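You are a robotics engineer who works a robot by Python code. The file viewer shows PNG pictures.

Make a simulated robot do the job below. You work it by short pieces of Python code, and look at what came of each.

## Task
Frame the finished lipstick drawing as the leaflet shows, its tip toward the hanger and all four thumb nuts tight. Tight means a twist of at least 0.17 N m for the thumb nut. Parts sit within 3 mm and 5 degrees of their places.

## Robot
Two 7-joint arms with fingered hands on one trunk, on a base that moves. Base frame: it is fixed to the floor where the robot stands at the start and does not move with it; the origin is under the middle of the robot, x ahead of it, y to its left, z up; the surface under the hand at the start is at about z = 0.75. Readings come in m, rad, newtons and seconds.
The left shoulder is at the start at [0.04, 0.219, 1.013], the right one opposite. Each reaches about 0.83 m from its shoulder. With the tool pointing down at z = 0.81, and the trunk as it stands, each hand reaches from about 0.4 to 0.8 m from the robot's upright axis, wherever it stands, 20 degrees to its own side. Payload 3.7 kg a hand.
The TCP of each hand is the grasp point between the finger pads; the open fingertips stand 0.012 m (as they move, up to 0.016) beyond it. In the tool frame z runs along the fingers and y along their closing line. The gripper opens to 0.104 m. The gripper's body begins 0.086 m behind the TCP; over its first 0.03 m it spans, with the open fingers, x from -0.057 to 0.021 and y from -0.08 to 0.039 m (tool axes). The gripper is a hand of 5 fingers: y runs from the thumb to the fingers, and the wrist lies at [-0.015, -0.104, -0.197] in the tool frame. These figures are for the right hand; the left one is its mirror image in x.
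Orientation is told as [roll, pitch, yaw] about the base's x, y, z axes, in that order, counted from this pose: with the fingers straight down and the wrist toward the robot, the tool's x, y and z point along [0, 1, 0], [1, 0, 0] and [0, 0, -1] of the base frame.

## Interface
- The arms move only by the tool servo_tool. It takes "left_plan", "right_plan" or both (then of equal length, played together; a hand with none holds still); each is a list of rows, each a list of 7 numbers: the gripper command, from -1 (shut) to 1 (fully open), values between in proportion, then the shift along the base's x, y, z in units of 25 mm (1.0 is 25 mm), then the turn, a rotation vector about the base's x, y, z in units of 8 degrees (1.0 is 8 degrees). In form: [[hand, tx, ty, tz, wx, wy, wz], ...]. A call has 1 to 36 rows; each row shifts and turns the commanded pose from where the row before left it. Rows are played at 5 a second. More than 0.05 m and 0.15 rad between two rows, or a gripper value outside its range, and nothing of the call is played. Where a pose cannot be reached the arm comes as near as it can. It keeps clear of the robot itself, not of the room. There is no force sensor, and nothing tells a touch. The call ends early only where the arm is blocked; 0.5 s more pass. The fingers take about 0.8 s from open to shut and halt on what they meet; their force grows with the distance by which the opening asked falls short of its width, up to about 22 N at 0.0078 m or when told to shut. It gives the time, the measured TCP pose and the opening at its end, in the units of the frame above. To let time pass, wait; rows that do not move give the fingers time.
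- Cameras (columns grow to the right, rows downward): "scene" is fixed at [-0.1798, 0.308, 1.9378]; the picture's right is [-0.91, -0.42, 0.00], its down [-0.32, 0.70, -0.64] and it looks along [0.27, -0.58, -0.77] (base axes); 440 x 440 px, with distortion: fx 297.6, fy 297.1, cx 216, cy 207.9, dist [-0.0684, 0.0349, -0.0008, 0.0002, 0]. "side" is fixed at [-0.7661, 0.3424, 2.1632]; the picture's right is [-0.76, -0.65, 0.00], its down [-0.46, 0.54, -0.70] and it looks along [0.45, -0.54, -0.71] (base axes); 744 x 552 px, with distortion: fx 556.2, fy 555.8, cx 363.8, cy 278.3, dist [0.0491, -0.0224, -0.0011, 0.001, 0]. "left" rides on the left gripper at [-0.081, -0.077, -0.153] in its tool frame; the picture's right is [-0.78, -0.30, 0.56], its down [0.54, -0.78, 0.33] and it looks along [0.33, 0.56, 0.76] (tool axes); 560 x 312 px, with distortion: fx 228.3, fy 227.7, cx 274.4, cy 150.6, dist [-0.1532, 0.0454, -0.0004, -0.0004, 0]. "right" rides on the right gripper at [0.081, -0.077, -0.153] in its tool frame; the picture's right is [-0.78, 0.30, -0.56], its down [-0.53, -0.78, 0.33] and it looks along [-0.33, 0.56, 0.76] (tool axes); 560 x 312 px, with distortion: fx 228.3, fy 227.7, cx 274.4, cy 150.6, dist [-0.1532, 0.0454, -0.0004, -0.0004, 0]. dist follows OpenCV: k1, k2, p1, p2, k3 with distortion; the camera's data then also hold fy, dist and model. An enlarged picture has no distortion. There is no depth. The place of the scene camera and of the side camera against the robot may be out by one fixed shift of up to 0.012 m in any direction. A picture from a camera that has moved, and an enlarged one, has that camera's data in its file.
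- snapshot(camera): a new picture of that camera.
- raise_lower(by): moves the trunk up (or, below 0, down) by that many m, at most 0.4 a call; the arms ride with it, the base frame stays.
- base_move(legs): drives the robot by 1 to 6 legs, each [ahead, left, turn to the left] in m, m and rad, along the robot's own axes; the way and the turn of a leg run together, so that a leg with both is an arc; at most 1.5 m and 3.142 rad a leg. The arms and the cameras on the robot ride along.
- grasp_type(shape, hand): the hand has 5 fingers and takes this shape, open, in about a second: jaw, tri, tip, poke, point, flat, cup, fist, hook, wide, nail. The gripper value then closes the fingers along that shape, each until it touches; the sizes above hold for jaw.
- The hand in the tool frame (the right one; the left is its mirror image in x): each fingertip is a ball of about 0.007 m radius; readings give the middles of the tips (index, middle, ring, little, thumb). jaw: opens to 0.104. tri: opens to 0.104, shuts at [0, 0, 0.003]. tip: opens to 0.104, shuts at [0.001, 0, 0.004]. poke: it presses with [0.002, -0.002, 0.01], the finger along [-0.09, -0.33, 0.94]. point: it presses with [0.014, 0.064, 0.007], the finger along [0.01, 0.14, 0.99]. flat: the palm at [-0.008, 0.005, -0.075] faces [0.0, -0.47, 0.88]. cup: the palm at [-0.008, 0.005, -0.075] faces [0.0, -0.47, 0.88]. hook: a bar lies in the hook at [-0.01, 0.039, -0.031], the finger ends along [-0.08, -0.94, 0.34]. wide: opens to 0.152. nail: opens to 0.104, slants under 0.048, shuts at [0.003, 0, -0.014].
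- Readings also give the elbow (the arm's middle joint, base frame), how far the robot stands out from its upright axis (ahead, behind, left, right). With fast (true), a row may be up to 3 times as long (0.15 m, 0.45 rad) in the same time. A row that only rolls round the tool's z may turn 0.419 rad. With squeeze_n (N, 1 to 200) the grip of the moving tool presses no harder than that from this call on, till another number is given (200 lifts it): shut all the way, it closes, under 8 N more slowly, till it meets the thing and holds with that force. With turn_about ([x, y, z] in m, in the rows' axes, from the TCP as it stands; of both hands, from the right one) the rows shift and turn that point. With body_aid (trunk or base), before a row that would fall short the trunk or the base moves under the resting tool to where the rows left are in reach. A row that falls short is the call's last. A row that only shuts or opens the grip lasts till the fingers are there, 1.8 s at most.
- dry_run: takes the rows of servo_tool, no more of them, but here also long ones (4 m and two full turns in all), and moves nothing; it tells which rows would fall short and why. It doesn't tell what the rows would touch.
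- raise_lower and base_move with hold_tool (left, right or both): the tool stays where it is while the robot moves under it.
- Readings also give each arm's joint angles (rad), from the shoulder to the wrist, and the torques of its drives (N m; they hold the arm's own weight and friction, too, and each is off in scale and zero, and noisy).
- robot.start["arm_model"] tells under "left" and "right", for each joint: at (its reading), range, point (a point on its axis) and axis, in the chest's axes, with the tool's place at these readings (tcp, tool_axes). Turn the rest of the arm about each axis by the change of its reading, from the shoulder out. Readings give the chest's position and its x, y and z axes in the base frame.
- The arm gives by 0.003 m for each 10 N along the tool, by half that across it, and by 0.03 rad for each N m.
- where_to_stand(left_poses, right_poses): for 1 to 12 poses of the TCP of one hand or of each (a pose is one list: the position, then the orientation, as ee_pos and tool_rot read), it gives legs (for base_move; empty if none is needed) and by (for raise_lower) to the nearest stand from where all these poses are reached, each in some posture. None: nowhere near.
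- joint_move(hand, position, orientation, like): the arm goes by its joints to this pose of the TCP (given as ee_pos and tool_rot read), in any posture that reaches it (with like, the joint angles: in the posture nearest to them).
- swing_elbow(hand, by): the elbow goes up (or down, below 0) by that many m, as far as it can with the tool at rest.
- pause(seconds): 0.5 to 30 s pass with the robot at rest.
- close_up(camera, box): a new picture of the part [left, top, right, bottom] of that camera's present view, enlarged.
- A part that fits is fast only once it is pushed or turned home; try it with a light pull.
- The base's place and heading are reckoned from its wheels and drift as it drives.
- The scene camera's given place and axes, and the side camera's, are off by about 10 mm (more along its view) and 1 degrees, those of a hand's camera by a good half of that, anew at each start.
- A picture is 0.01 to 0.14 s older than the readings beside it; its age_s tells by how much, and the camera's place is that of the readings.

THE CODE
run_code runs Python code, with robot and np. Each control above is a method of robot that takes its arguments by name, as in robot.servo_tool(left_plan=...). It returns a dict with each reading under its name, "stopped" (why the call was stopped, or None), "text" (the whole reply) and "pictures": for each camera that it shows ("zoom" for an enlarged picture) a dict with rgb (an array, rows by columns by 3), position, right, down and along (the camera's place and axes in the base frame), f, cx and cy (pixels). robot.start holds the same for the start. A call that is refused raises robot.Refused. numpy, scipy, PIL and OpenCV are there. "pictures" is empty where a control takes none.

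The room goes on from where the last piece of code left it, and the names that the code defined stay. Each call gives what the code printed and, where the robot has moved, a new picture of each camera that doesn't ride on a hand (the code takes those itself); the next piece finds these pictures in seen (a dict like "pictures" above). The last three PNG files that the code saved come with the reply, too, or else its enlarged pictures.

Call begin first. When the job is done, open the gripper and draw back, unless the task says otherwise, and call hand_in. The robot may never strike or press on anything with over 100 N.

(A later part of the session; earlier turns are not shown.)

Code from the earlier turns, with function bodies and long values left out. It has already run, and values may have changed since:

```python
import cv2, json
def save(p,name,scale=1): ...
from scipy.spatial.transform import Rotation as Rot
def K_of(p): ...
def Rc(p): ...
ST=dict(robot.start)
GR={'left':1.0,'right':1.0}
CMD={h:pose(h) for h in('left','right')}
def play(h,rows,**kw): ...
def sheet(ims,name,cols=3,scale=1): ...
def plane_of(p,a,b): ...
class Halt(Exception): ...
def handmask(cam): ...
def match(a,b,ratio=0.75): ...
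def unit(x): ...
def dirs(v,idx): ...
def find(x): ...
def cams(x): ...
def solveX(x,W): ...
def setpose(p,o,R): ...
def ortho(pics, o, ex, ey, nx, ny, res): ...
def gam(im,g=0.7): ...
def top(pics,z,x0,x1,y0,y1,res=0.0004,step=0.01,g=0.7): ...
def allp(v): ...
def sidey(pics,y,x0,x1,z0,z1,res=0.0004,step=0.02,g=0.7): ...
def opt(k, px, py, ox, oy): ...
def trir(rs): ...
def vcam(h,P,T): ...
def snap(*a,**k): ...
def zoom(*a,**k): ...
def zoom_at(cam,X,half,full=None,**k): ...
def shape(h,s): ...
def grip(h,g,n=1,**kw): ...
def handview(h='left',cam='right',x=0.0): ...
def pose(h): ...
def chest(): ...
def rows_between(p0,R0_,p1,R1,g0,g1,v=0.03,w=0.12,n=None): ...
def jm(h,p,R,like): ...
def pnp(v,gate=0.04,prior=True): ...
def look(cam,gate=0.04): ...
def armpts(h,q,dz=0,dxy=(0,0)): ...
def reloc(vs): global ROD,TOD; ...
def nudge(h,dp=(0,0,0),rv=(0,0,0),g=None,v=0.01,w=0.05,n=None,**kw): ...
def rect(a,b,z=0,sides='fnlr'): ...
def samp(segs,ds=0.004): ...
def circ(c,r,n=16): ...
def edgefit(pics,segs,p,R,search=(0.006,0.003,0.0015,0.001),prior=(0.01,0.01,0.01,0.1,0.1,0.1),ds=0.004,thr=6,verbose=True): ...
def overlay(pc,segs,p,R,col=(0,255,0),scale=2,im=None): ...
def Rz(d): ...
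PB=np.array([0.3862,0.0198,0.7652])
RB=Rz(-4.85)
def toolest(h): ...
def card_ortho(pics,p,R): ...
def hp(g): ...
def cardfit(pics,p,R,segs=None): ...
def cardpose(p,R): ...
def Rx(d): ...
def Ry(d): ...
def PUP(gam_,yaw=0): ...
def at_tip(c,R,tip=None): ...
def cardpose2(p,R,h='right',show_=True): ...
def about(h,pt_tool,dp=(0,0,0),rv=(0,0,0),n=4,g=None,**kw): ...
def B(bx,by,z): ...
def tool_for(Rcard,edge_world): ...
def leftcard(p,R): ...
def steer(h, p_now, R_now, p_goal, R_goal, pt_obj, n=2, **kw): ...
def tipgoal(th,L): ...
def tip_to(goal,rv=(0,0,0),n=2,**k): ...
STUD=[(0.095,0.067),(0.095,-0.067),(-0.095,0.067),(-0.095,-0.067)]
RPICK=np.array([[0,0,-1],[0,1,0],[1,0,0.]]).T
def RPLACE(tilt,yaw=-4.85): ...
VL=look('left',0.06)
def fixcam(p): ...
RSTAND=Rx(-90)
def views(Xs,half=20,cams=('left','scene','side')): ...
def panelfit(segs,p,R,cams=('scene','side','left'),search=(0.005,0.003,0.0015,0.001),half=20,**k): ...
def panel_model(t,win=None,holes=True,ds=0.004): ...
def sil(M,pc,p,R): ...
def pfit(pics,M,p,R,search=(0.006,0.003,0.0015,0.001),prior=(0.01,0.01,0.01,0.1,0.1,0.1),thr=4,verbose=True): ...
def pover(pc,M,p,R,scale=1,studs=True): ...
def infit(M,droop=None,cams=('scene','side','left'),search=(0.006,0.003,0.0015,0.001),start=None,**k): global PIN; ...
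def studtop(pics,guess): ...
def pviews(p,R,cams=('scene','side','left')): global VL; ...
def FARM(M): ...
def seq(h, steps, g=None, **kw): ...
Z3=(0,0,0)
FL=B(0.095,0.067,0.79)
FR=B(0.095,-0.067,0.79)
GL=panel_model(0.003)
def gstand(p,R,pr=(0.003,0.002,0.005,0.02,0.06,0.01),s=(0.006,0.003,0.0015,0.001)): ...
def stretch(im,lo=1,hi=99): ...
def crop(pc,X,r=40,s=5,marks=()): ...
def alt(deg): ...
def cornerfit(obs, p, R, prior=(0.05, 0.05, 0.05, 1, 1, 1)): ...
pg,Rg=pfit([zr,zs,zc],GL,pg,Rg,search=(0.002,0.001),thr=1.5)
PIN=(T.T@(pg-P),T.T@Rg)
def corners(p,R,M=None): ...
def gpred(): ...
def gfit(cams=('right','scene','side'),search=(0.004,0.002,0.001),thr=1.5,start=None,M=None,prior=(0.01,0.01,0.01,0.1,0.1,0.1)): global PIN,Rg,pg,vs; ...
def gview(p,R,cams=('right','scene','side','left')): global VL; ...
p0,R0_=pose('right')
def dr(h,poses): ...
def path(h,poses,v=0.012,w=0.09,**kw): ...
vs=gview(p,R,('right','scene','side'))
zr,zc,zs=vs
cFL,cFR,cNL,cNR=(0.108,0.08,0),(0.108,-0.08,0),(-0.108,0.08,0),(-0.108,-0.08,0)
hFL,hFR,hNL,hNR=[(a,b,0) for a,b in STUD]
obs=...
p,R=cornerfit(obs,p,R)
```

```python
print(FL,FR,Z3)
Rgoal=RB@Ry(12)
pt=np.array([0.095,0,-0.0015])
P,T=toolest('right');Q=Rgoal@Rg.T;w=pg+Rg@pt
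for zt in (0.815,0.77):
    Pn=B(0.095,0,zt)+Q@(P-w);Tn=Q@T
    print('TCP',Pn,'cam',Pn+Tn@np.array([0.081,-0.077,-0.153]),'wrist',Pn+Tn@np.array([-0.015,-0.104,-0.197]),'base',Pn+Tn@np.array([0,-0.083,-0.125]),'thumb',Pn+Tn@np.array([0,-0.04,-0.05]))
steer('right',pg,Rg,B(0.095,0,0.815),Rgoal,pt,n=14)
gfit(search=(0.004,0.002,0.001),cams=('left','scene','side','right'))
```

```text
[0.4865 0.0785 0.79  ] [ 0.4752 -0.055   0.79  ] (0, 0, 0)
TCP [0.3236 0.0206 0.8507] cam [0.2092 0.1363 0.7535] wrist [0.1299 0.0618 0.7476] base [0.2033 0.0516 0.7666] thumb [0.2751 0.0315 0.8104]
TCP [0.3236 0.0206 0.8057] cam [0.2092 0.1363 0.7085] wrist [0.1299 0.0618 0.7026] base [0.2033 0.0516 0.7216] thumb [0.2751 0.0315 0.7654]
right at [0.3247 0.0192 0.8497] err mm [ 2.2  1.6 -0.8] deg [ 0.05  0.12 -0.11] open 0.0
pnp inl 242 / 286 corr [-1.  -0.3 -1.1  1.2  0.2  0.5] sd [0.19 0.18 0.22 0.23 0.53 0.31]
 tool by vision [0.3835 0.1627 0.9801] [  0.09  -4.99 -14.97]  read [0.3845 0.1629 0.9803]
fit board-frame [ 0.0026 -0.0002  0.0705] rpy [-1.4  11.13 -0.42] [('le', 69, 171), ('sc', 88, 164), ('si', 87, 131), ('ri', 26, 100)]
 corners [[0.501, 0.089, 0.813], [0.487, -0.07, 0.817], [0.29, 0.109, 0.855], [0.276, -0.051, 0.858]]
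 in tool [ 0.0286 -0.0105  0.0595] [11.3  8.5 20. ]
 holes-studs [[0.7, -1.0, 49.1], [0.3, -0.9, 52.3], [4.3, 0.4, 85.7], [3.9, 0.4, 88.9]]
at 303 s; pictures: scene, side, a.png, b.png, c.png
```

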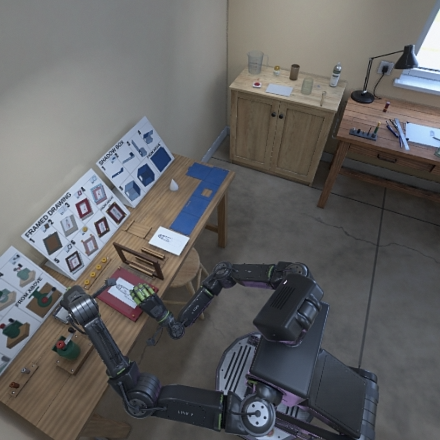

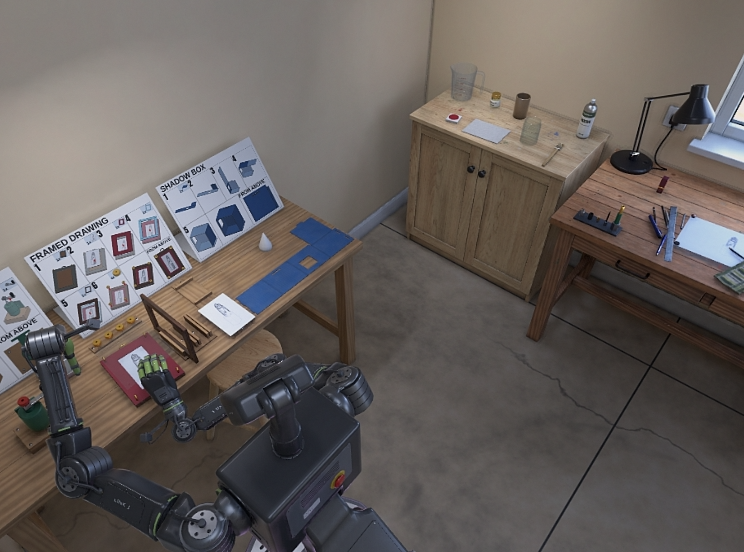

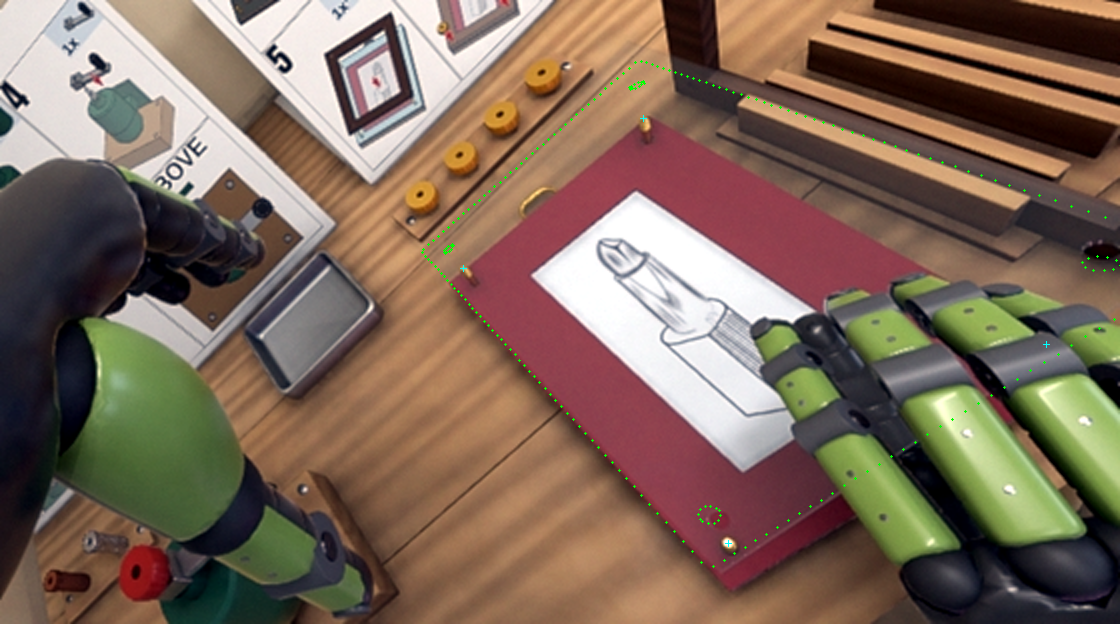

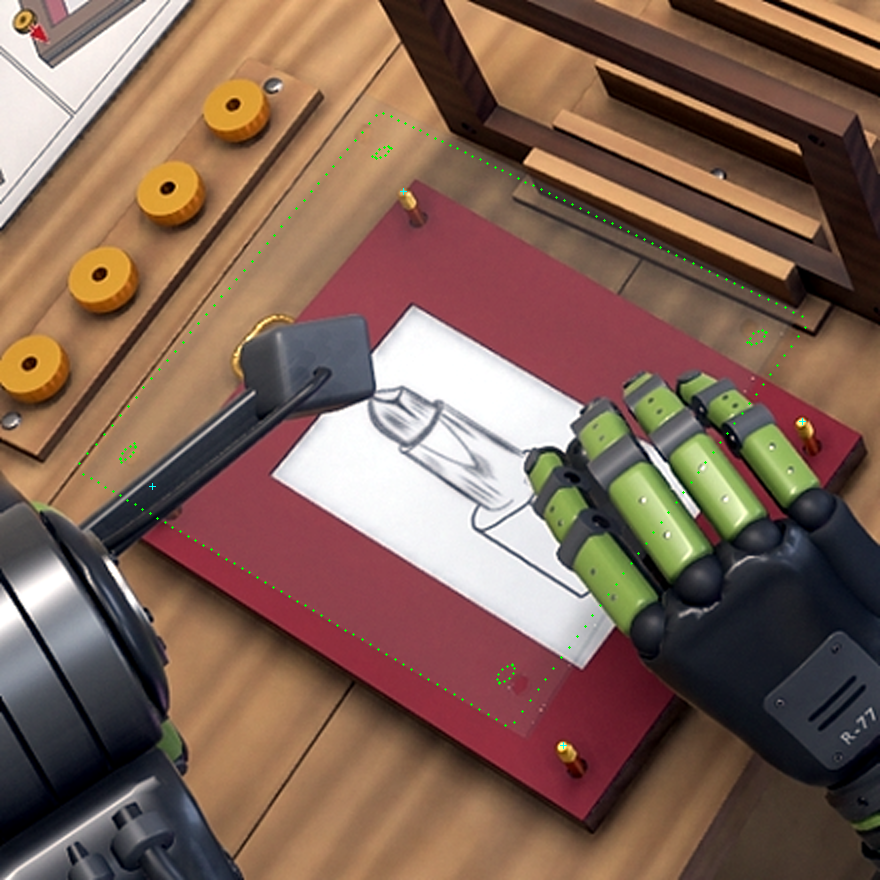

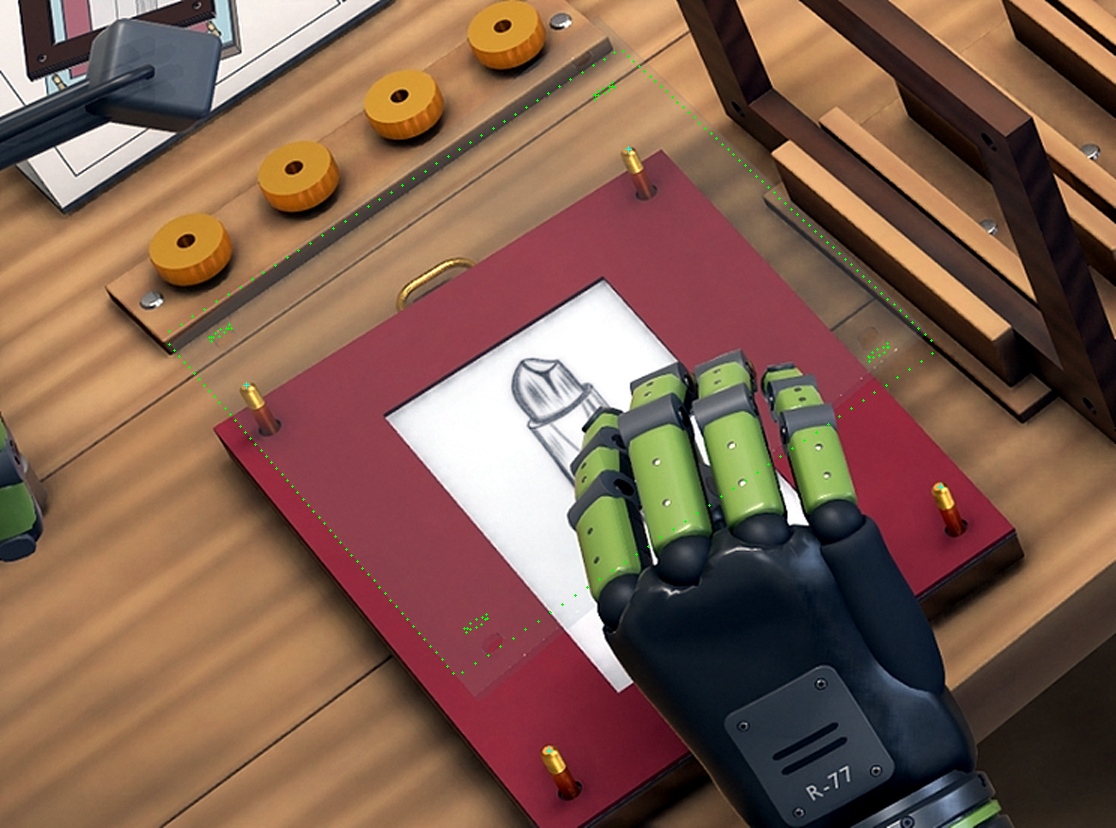

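```python
def gradmaps(pc,sig=1.2):
    im=np.log(np.asarray(pc['rgb']).astype(np.float32)+20)
    im=cv2.GaussianBlur(im,(0,0),sig)
    return cv2.Sobel(im,cv2.CV_32F,1,0,ksize=3)/8,cv2.Sobel(im,cv2.CV_32F,0,1,ksize=3)/8
def fproj(pc,X):
    c=(X-np.array(pc['position']))@Rc(pc);x=c[...,0]/c[...,2];y=c[...,1]/c[...,2];d=pc.get('dist',None)
    if d is not None and np.any(d):
        r2=x*x+y*y;k=1+d[0]*r2+d[1]*r2*r2;x,y=x*k+2*d[2]*x*y+d[3]*(r2+2*x*x),y*k+d[2]*(r2+2*y*y)+2*d[3]*x*y
    K=K_of(pc);return np.stack([K[0,0]*x+K[0,2],K[1,1]*y+K[1,2]],-1)
def gscore(vs,GM,M,ps,Rs,cap=0.012):
    X=M['X'];Tn=M['T'];S=np.zeros(len(ps))
    Xw=np.einsum('nij,kj->nki',Rs,X)+ps[:,None];Tw=np.einsum('nij,kj->nki',Rs,Tn)
    for pc,(gx,gy) in zip(vs,GM):
        uv=fproj(pc,Xw);t=fproj(pc,Xw+0.001*Tw)-uv;t/=np.linalg.norm(t,axis=-1,keepdims=True)+1e-9
        H,W=gx.shape[:2];u=np.round(uv[...,0]).astype(int);w=np.round(uv[...,1]).astype(int);ok=(u>=0)&(u<W)&(w>=0)&(w<H);u=np.clip(u,0,W-1);w=np.clip(w,0,H-1)
        a=gx[w,u];b=gy[w,u];gn=np.linalg.norm(-t[...,1,None]*a+t[...,0,None]*b,axis=-1);gt=np.linalg.norm(t[...,0,None]*a+t[...,1,None]*b,axis=-1)
        S+=(np.clip(gn-2*gt,0,cap)*ok).mean(1)/cap
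    return S
def gsearch(vs,M,p,R,piv,rng=(10,8,4),step=1.0):
    GM=[gradmaps(v,1.6) for v in vs]
    g=np.array(np.meshgrid(*[np.arange(-a,a+0.01,step) for a in rng],indexing='ij')).reshape(3,-1).T
    Q=Rot.from_rotvec(np.radians(g)@R.T).as_matrix();Rs=Q@R;ps=piv+Q@(p-piv)
    S=gscore(vs,GM,M,ps,Rs);top_=np.argsort(-S)[:12];best=[]
    rs=np.random.default_rng(0)
    for k in top_[::2]:
        pp,RR,s=ps[k],Rs[k],S[k]
        for sc in (1,1,0.6,0.6,0.3,0.3):
            dq=rs.normal(size=(200,3))*np.radians(0.6)*sc;dp=rs.normal(size=(200,3))*0.0008*sc;dq[0]=0;dp[0]=0
            Q=Rot.from_rotvec(dq).as_matrix();R2=Q@RR;p2=pp+dp;S2=gscore(vs,GM,M,p2,R2);j=S2.argmax();pp,RR,s=p2[j],R2[j],S2[j]
        best.append((s,pp,RR))
    best.sort(key=lambda b:-b[0]);print(' search',[round(b[0],2) for b in best],'median',np.median(S).round(2))
    return best[0][1],best[0][2]
def gfit(cams=('left','scene','side','right'),search=(0.0015,0.001),thr=1.5,start=None,M=None,rng=(10,8,4),new=True,pics=True):
    global PIN,pg,Rg,vs
    M=GL if M is None else M
    p,R=gpred() if start is None else start
    if new: vs=gview(p,R,cams)
    P,T=toolest('right')
    if rng: p,R=gsearch(vs,M,p,R,P+T@np.array([0,0,0.003]),rng)
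    pg,Rg=pfit(vs,M,p,R,search=search,thr=thr)
    PIN=(T.T@(pg-P),T.T@Rg)
    print(' in tool',PIN[0],Rot.from_matrix(RSTAND.T@RPICK@PIN[1]).as_euler('xyz',degrees=True).round(1))
    H=np.array([RB.T@(pg+Rg@np.array([a,b,-M['t']/2])-B(a,b,0.790)) for a,b in STUD]);print(' holes-studtips',(H*1000).round(1).tolist())
    if pics:
        for i,(v,nm) in enumerate(zip(vs,'abc')): save({'rgb':pover({**v,'rgb':stretch(v['rgb'])},M,pg,Rg,2 if v['rgb'].shape[1]<700 else 1.5,pg[2]<0.9)},nm+'.png')
import time;t=time.time()
gfit(start=(pg,Rg),new=False);print(time.time()-t)
zl,zc,zs,zr=vs
obs=[(zc,hFR,(365,132),2),(zc,hNR,(755,332),2),(zc,hNL,(517,684),2),(zs,hFR,(584,60),1.5),(zs,hNR,(869,335),1.5),(zs,hNL,(492,643),1.5),(zl,hNL,(715,521),2),(zs,hFL,(219,337),1.5)]
p,R=cornerfit(obs,pg,Rg);print(RB.T@(p-PB),Rot.from_matrix(RB.T@R).as_euler('xyz',degrees=True))
```

```text
search [np.float64(2.36), np.float64(2.36), np.float64(2.35), np.float64(2.35), np.float64(2.35), np.float64(2.35)] median 1.51
fit board-frame [ 0.0037 -0.0004  0.0713] rpy [-8.78  8.71 -0.15] [('le', 43, 194), ('sc', 138, 223), ('si', 172, 213), ('ri', 99, 177)]
 in tool [ 0.0286 -0.0097  0.0606] [ 3.8  6.1 19.8]
 holes-studtips [[1.0, -1.6, 20.6], [3.7, -0.1, 40.8], [3.2, -1.1, 49.3], [5.9, 0.4, 69.6]]
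7.401930093765259
res mm [[-0.2, 0.4], [-1.6, -0.9], [0.3, 0.2], [-0.1, 0.1], [0.2, 1.2], [-0.6, -0.0], [0.5, 0.1], [0.7, -0.8]]
[0.0027 0.0001 0.0734] [-8.0013  8.662  -0.2552]
at 303 s; pictures: a.png, b.png, c.png
```

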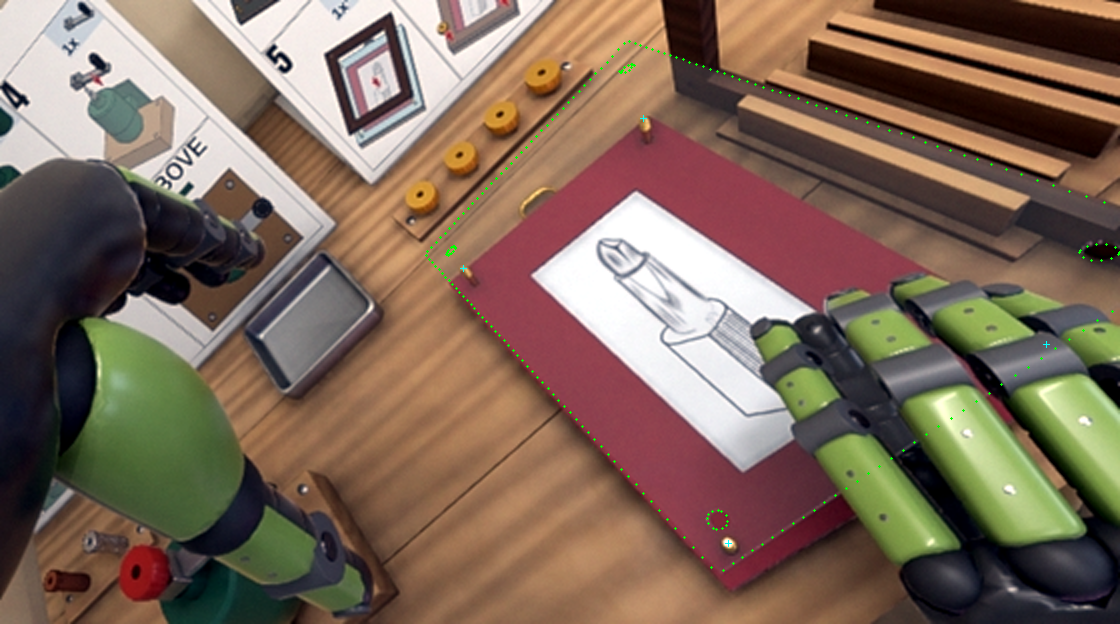

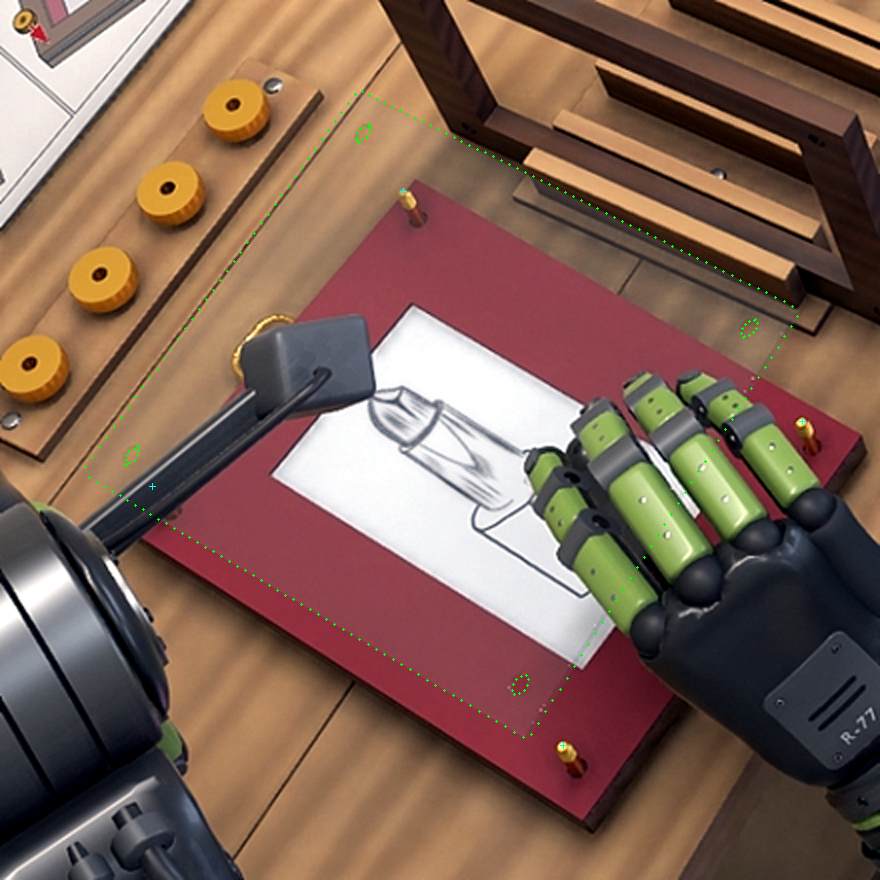

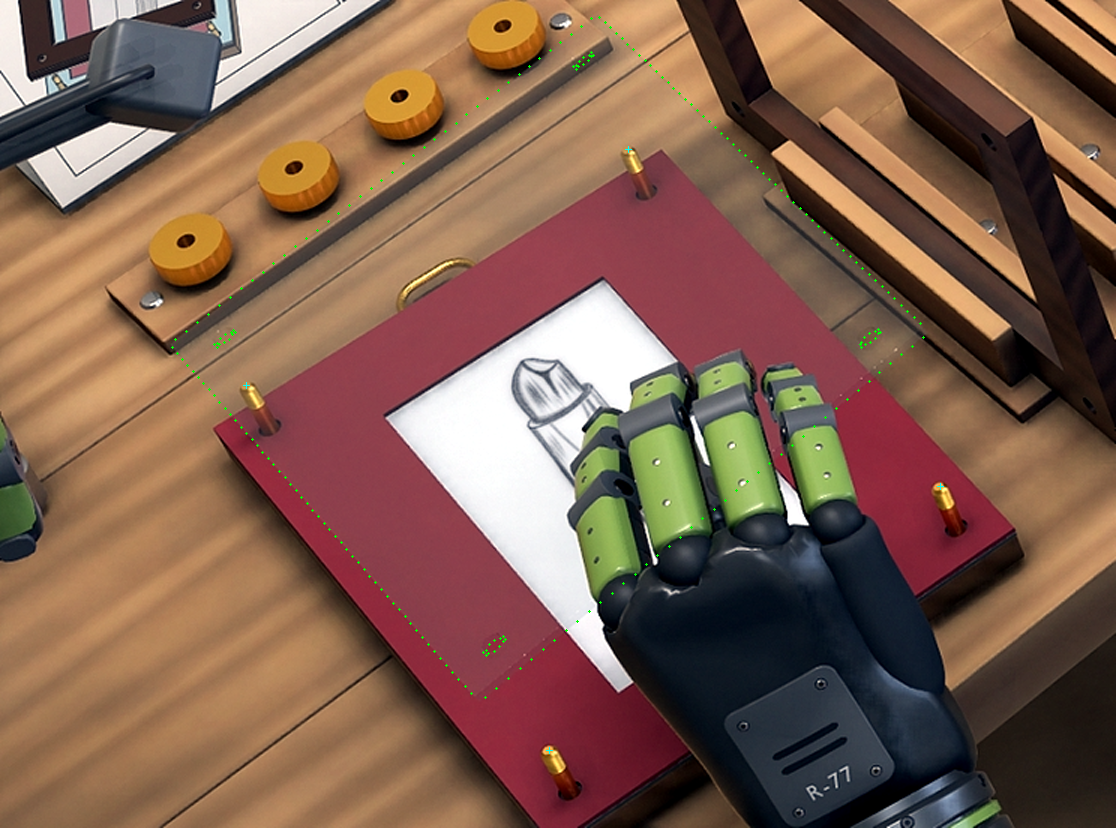

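```python
steer('right',pg,Rg,B(0.095,0,0.799),RB@Ry(11)@Rx(-1),pt,n=6)
gfit()
print(ST['right_fingertips'])
```

```text
right at [0.3205 0.019  0.8345] err mm [-0.8  1.4  0.2] deg [0.08 0.32 0.09] open 0.0
pnp inl 234 / 276 corr [-1.  -0.3 -1.2  1.  -0.   0.4] sd [0.19 0.19 0.23 0.23 0.55 0.33]
 tool by vision [0.3835 0.1628 0.98  ] [  0.08  -5.01 -14.97]  read [0.3845 0.163  0.9804]
 search [np.float64(2.36), np.float64(2.36), np.float64(2.35), np.float64(2.22), np.float64(2.2), np.float64(2.19)] median 1.46
fit board-frame [ 0.0001 -0.0019  0.055 ] rpy [ 5.7  12.32 -1.04] [('le', 110, 203), ('sc', 110, 212), ('si', 156, 212), ('ri', 103, 190)]
 in tool [ 0.0261 -0.0084  0.0618] [10.6  7.3 18.6]
 holes-studtips [[0.2, -3.8, 15.0], [-5.0, -3.0, 2.0], [4.7, -0.4, 55.5], [-0.6, 0.3, 42.5]]
[[0.0068, 0.0063, 0.0037], [-0.0111, 0.0054, 0.003], [-0.0281, 0.0036, -0.0007], [-0.0405, 0.0026, -0.0139], [-0.0002, -0.0068, 0.0028]]
at 304 s; pictures: scene, side, a.png, b.png, c.png
```

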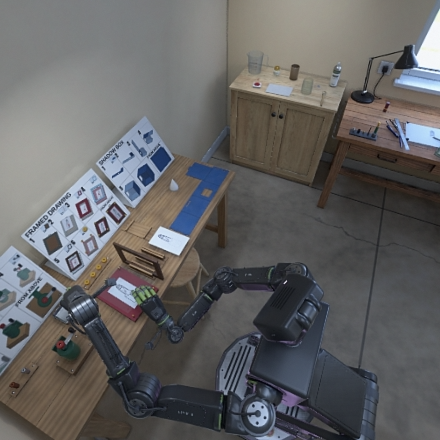

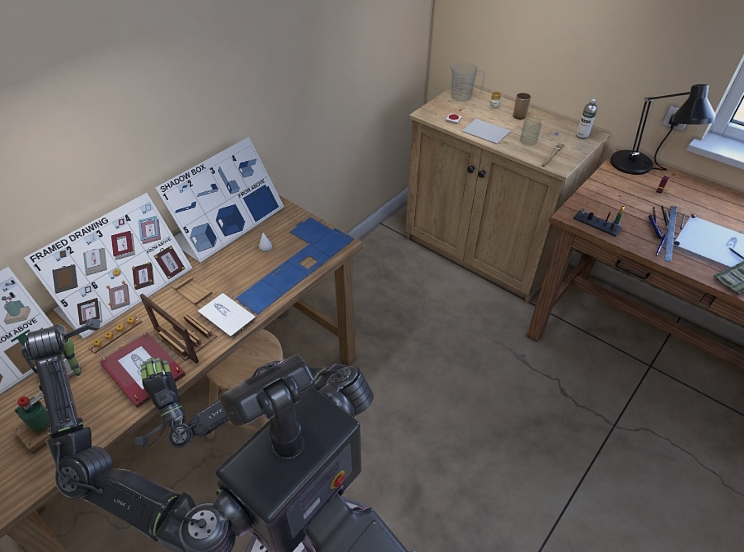

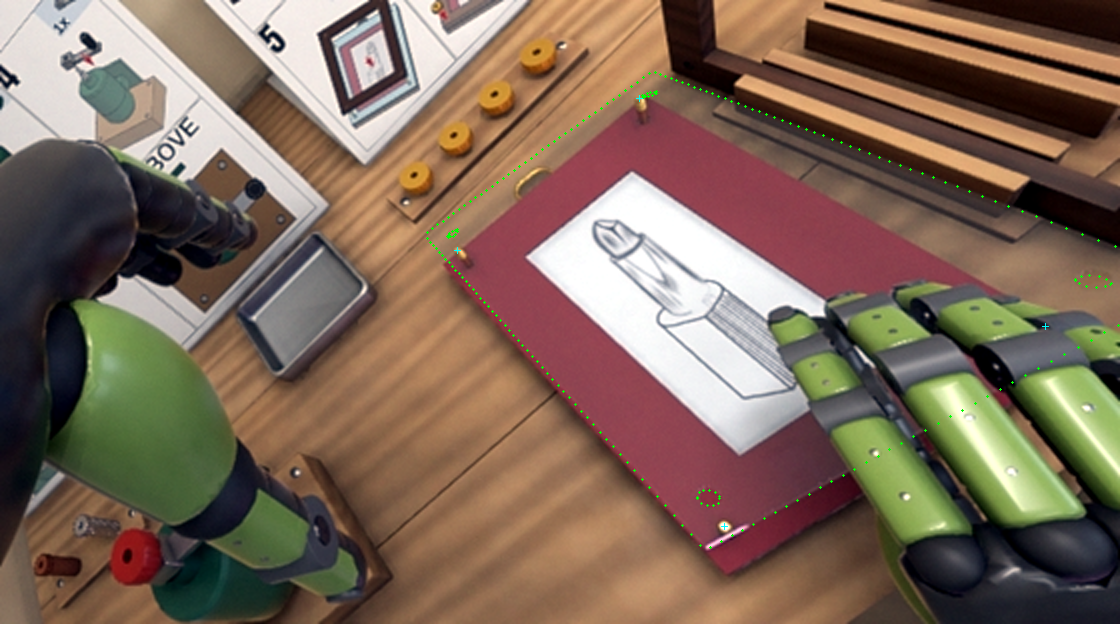

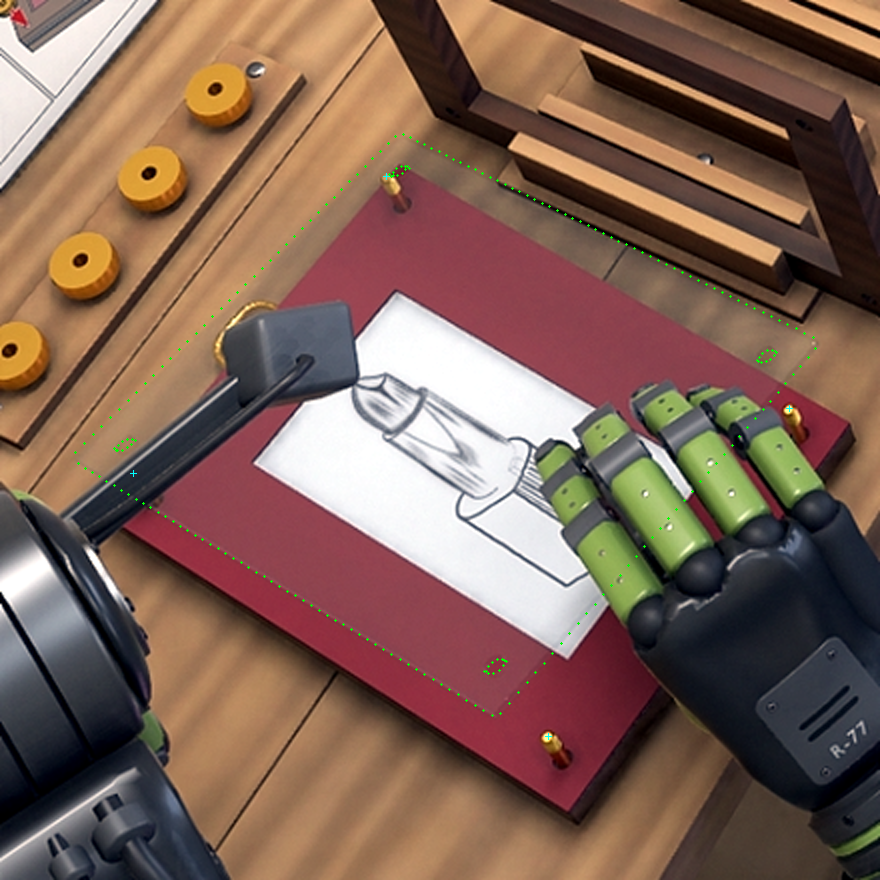

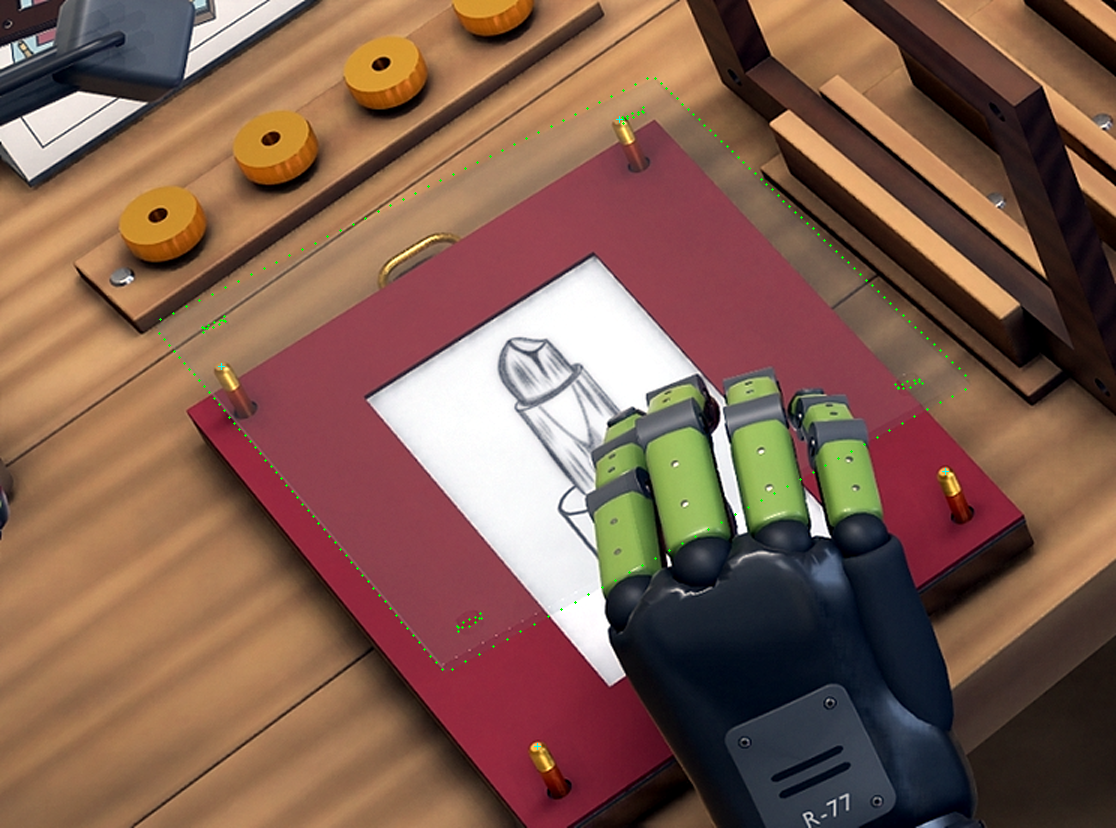

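```python
seq('right',[((4,1.7,0),(-1.5,0,0),None),((4,1.7,0),(-1.5,0,0),None),((0,0,-4),(0,0,0),None),((0,0,-4),(0,0,0),None),((0,0,-4),(0,0,0),None),((0,0,-2),(0,0,0),None)])
p,R=gpred();P,T=toolest('right')
gfit(rng=(9,6,4))
print(ST['right_fingertips'])
```

```text
right at [0.3298 0.0232 0.8215] err [0.3 3.  1.2] open 0.0
pnp inl 231 / 279 corr [-1.  -0.3 -1.1  1.   0.   0.5] sd [0.19 0.19 0.25 0.23 0.57 0.32]
 tool by vision [0.3835 0.1628 0.98  ] [  0.08  -5.01 -14.96]  read [0.3845 0.163  0.9803]
 search [np.float64(2.39), np.float64(2.39), np.float64(2.39), np.float64(2.38), np.float64(2.37), np.float64(2.37)] median 1.48
fit board-frame [0.0082 0.0004 0.0439] rpy [ 1.19 10.01 -2.18] [('le', 87, 212), ('sc', 115, 215), ('si', 178, 218), ('ri', 69, 162)]
 in tool [ 0.0256 -0.0065  0.0617] [ 9.2  5.2 18.1]
 holes-studtips [[9.2, -3.2, 2.4], [3.6, -3.0, -0.3], [12.2, 4.0, 35.5], [6.6, 4.1, 32.7]]
[[0.0068, 0.0063, 0.0037], [-0.0111, 0.0054, 0.003], [-0.0281, 0.0036, -0.0007], [-0.0405, 0.0026, -0.0139], [-0.0002, -0.0068, 0.0028]]
at 306 s; pictures: scene, side, a.png, b.png, c.png
```

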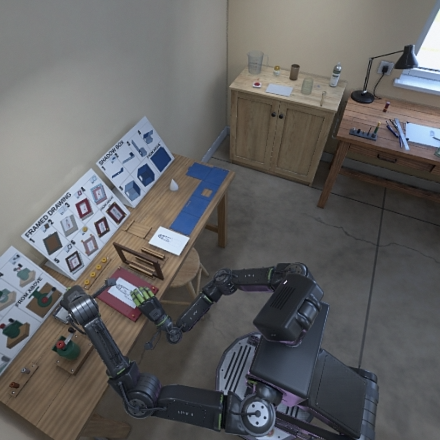

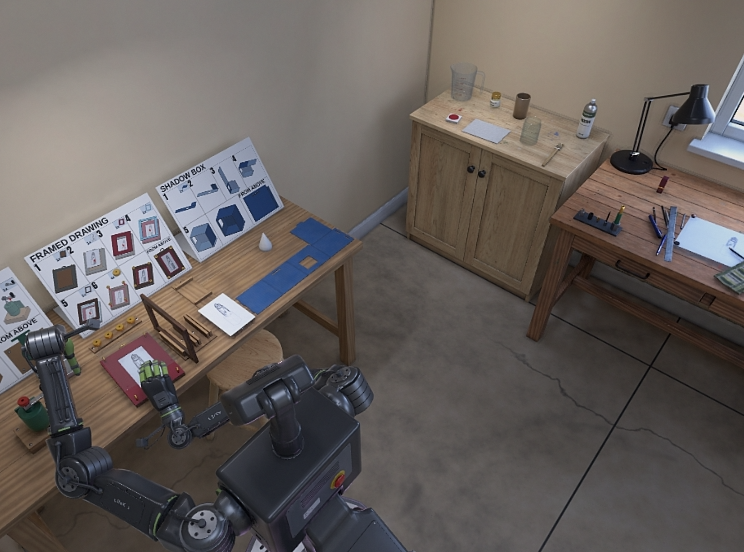

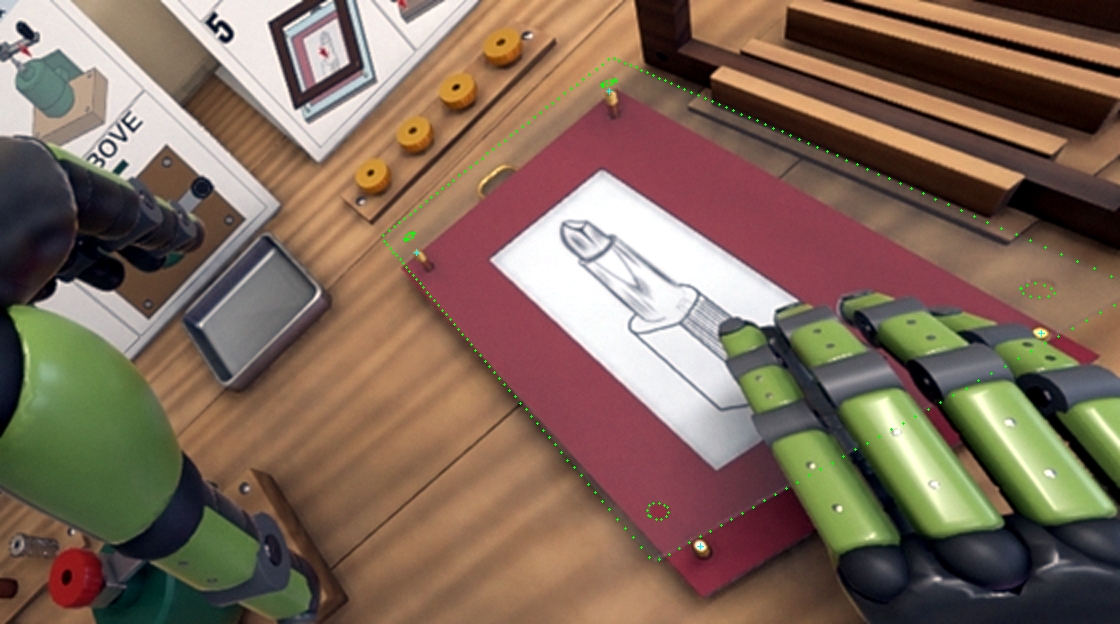

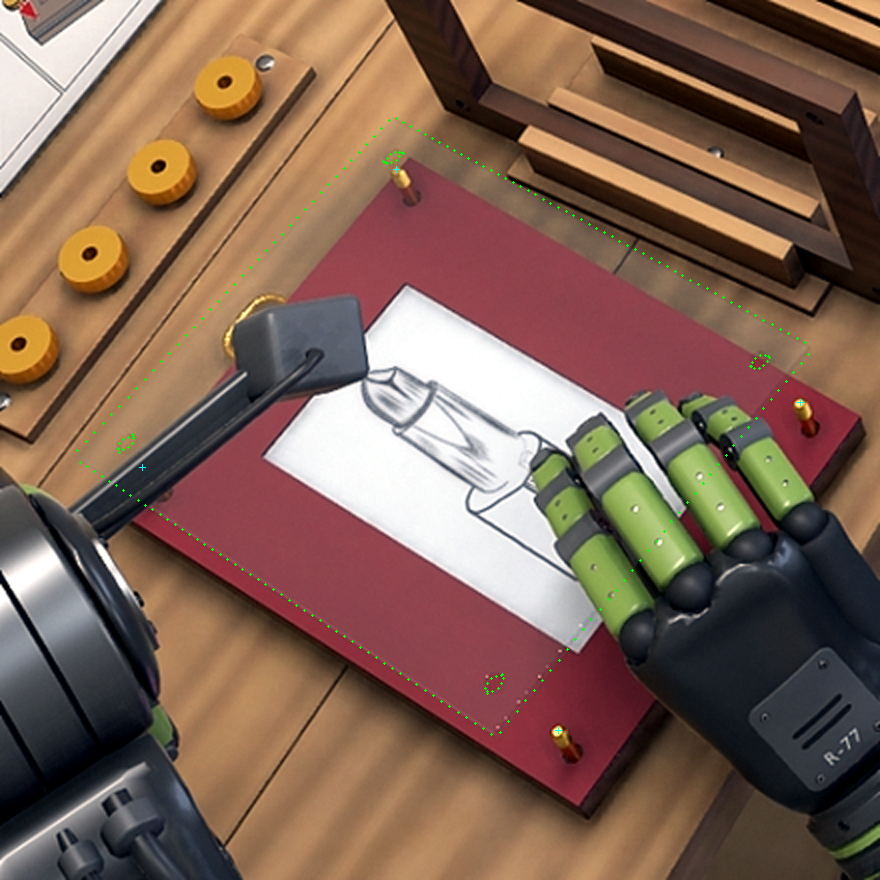

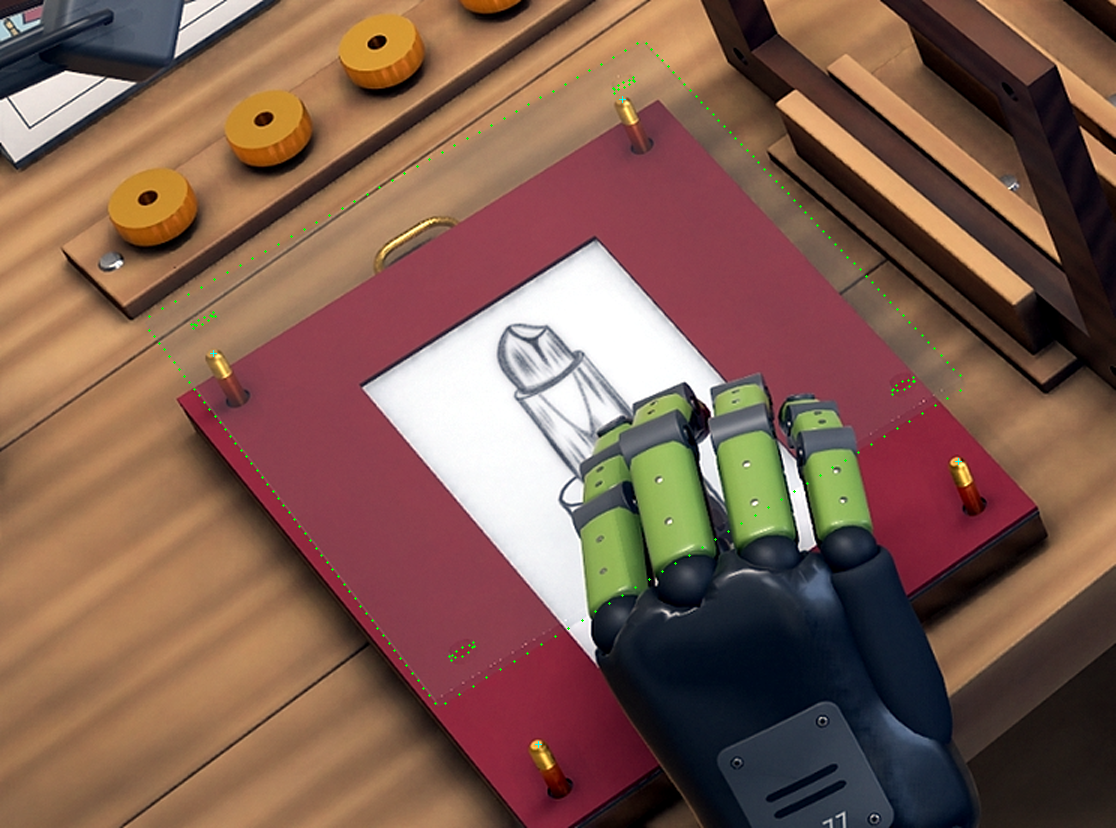

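```python
def studzoom(cams=('scene','side','left'),idx=(0,1),M=None,marks=True,half=0.02,name='z.png',z=0.788):
    M=GL if M is None else M;ims=[]
    for i in idx:
        for c in cams:
            X=B(*STUD[i],z);f=VL['full'] if c=='left' else snap(c);dep=(X-f['position'])@Rc(f)[:,2];W=f['rgb'].shape[1]
            zz=zoom_at(c,X[None],max(W/12,half*f['f']/dep),full=f)
            if c=='left': setpose(zz,np.array(f['position']),Rc(f))
            r=int(half*zz['f']/dep);r=min(r,150)
            hc=np.array([pg+Rg@np.array([STUD[i][0]+0.0035*np.cos(a),STUD[i][1]+0.0035*np.sin(a),M['t']/2]) for a in np.arange(4)*np.pi/2])
            im=crop(zz,X,r,400/(2*r),marks=[(hc,(0,255,0))] if marks else ());ims.append(cv2.resize(im,(400,400)))
    sheet(ims,name,len(cams))
steer('right',pg,Rg,B(0.098,0,0.7885),RB@Ry(9.5)@Rx(-1),pt,n=4)
gfit(rng=(5,4,3),pics=False)
studzoom()
```

```text
right at [0.327  0.0182 0.8163] err mm [ 1.2  0.5 -0.2] deg [ 0.25  0.04 -0.15] open 0.0
pnp inl 244 / 292 corr [-1.  -0.3 -1.2  1.  -0.2  0.5] sd [0.19 0.18 0.22 0.22 0.53 0.31]
 tool by vision [0.3834 0.1627 0.98  ] [  0.08  -5.02 -14.96]  read [0.3844 0.1628 0.9804]
 search [np.float64(2.27), np.float64(2.27), np.float64(2.27), np.float64(2.26), np.float64(2.25), np.float64(2.25)] median 1.51
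fit board-frame [ 0.0057 -0.0002  0.0399] rpy [-0.11  8.9   0.29] [('le', 135, 213), ('sc', 127, 218), ('si', 131, 225), ('ri', 46, 104)]
 in tool [ 0.0269 -0.0059  0.0617] [ 9.8  4.8 18.2]
 holes-studtips [[3.9, 0.3, -1.2], [4.7, 0.3, -0.9], [6.2, -0.7, 28.2], [6.9, -0.7, 28.5]]
at 307 s; pictures: scene, side, z.png
```

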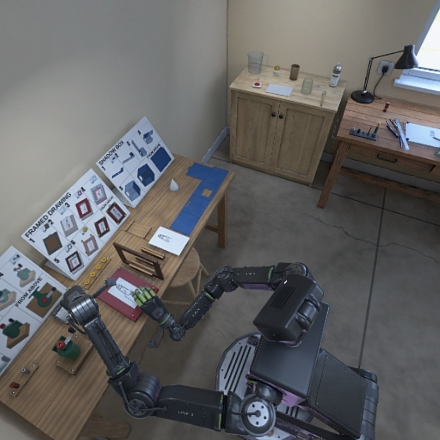

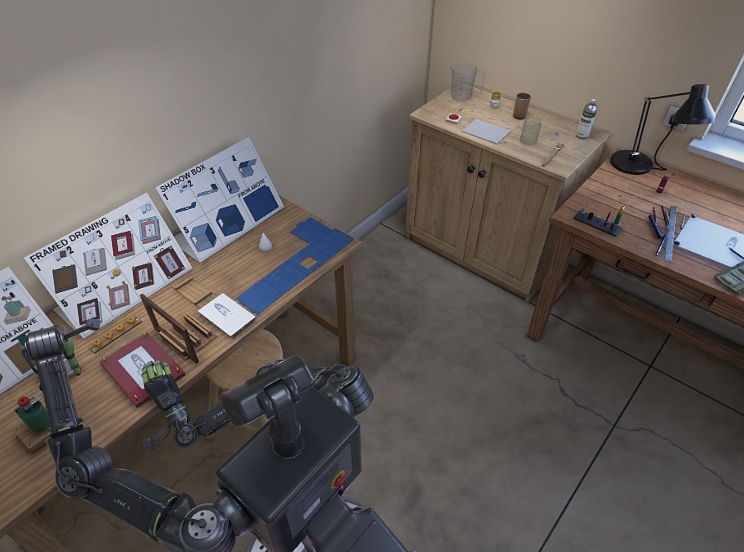

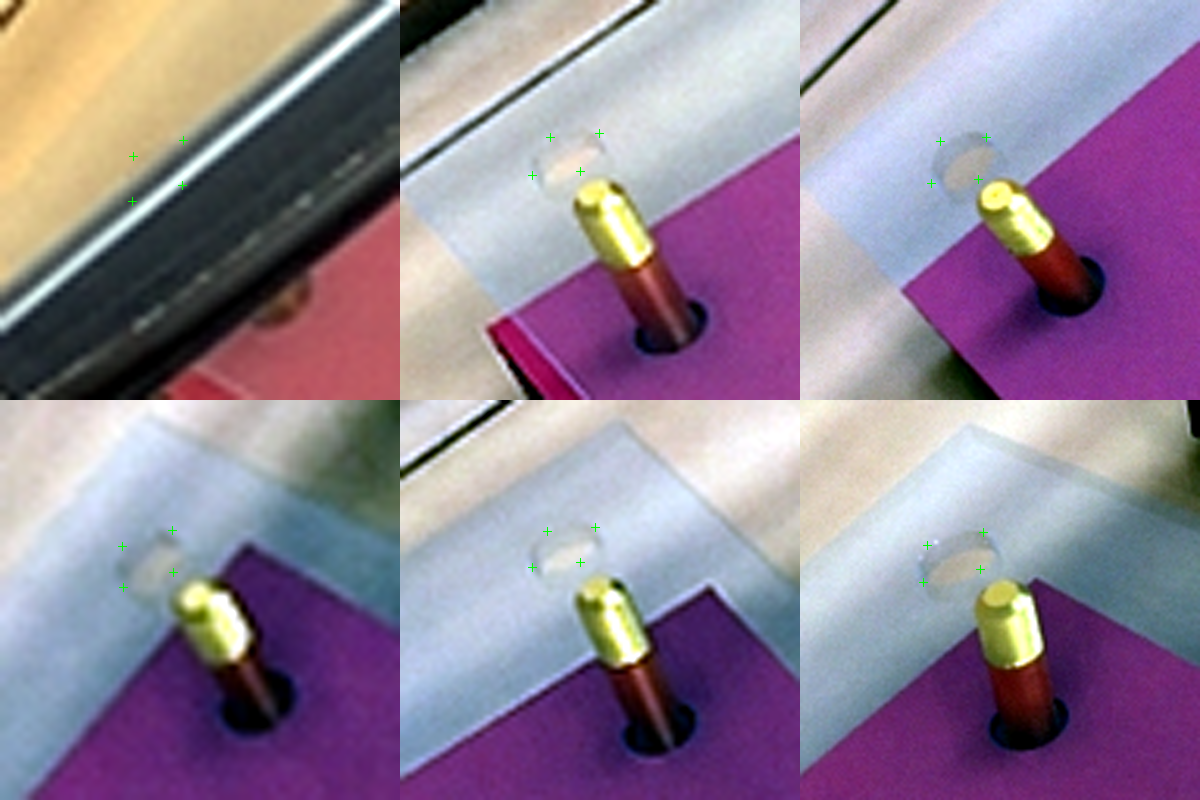

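```python
seq('right',[((-1.5,0,-0.5),Z3,None),((-1.5,0,-0.5),Z3,None),((-1,0,-0.5),Z3,None),((-0.5,0,-0.5),Z3,None),((0,0,-1.5),Z3,None),((0,0,-1.5),Z3,None)])
gfit(rng=(5,5,3),pics=False)
studzoom()
```

```text
right at [0.3226 0.0194 0.8108] err [ 1.3  1.3 -0.7] open 0.0
pnp inl 235 / 282 corr [-1.1 -0.2 -1.1  1.   0.1  0.2] sd [0.18 0.18 0.24 0.23 0.56 0.31]
 tool by vision [0.3837 0.1629 0.9799] [  0.07  -5.   -14.98]  read [0.3847 0.163  0.9802]
 search [np.float64(2.2), np.float64(2.19), np.float64(2.19), np.float64(2.18), np.float64(2.0), np.float64(1.94)] median 1.52
fit board-frame [ 0.0012 -0.0006  0.0364] rpy [-0.71  7.58  0.38] [('le', 63, 210), ('sc', 87, 204), ('si', 110, 207), ('ri', 60, 85)]
 in tool [ 0.025  -0.0041  0.062 ] [ 9.3  3.3 18.1]
 holes-studtips [[-0.4, -0.1, -3.2], [0.7, -0.0, -1.6], [1.3, -1.3, 21.8], [2.4, -1.3, 23.5]]
at 308 s; pictures: scene, side, z.png
```

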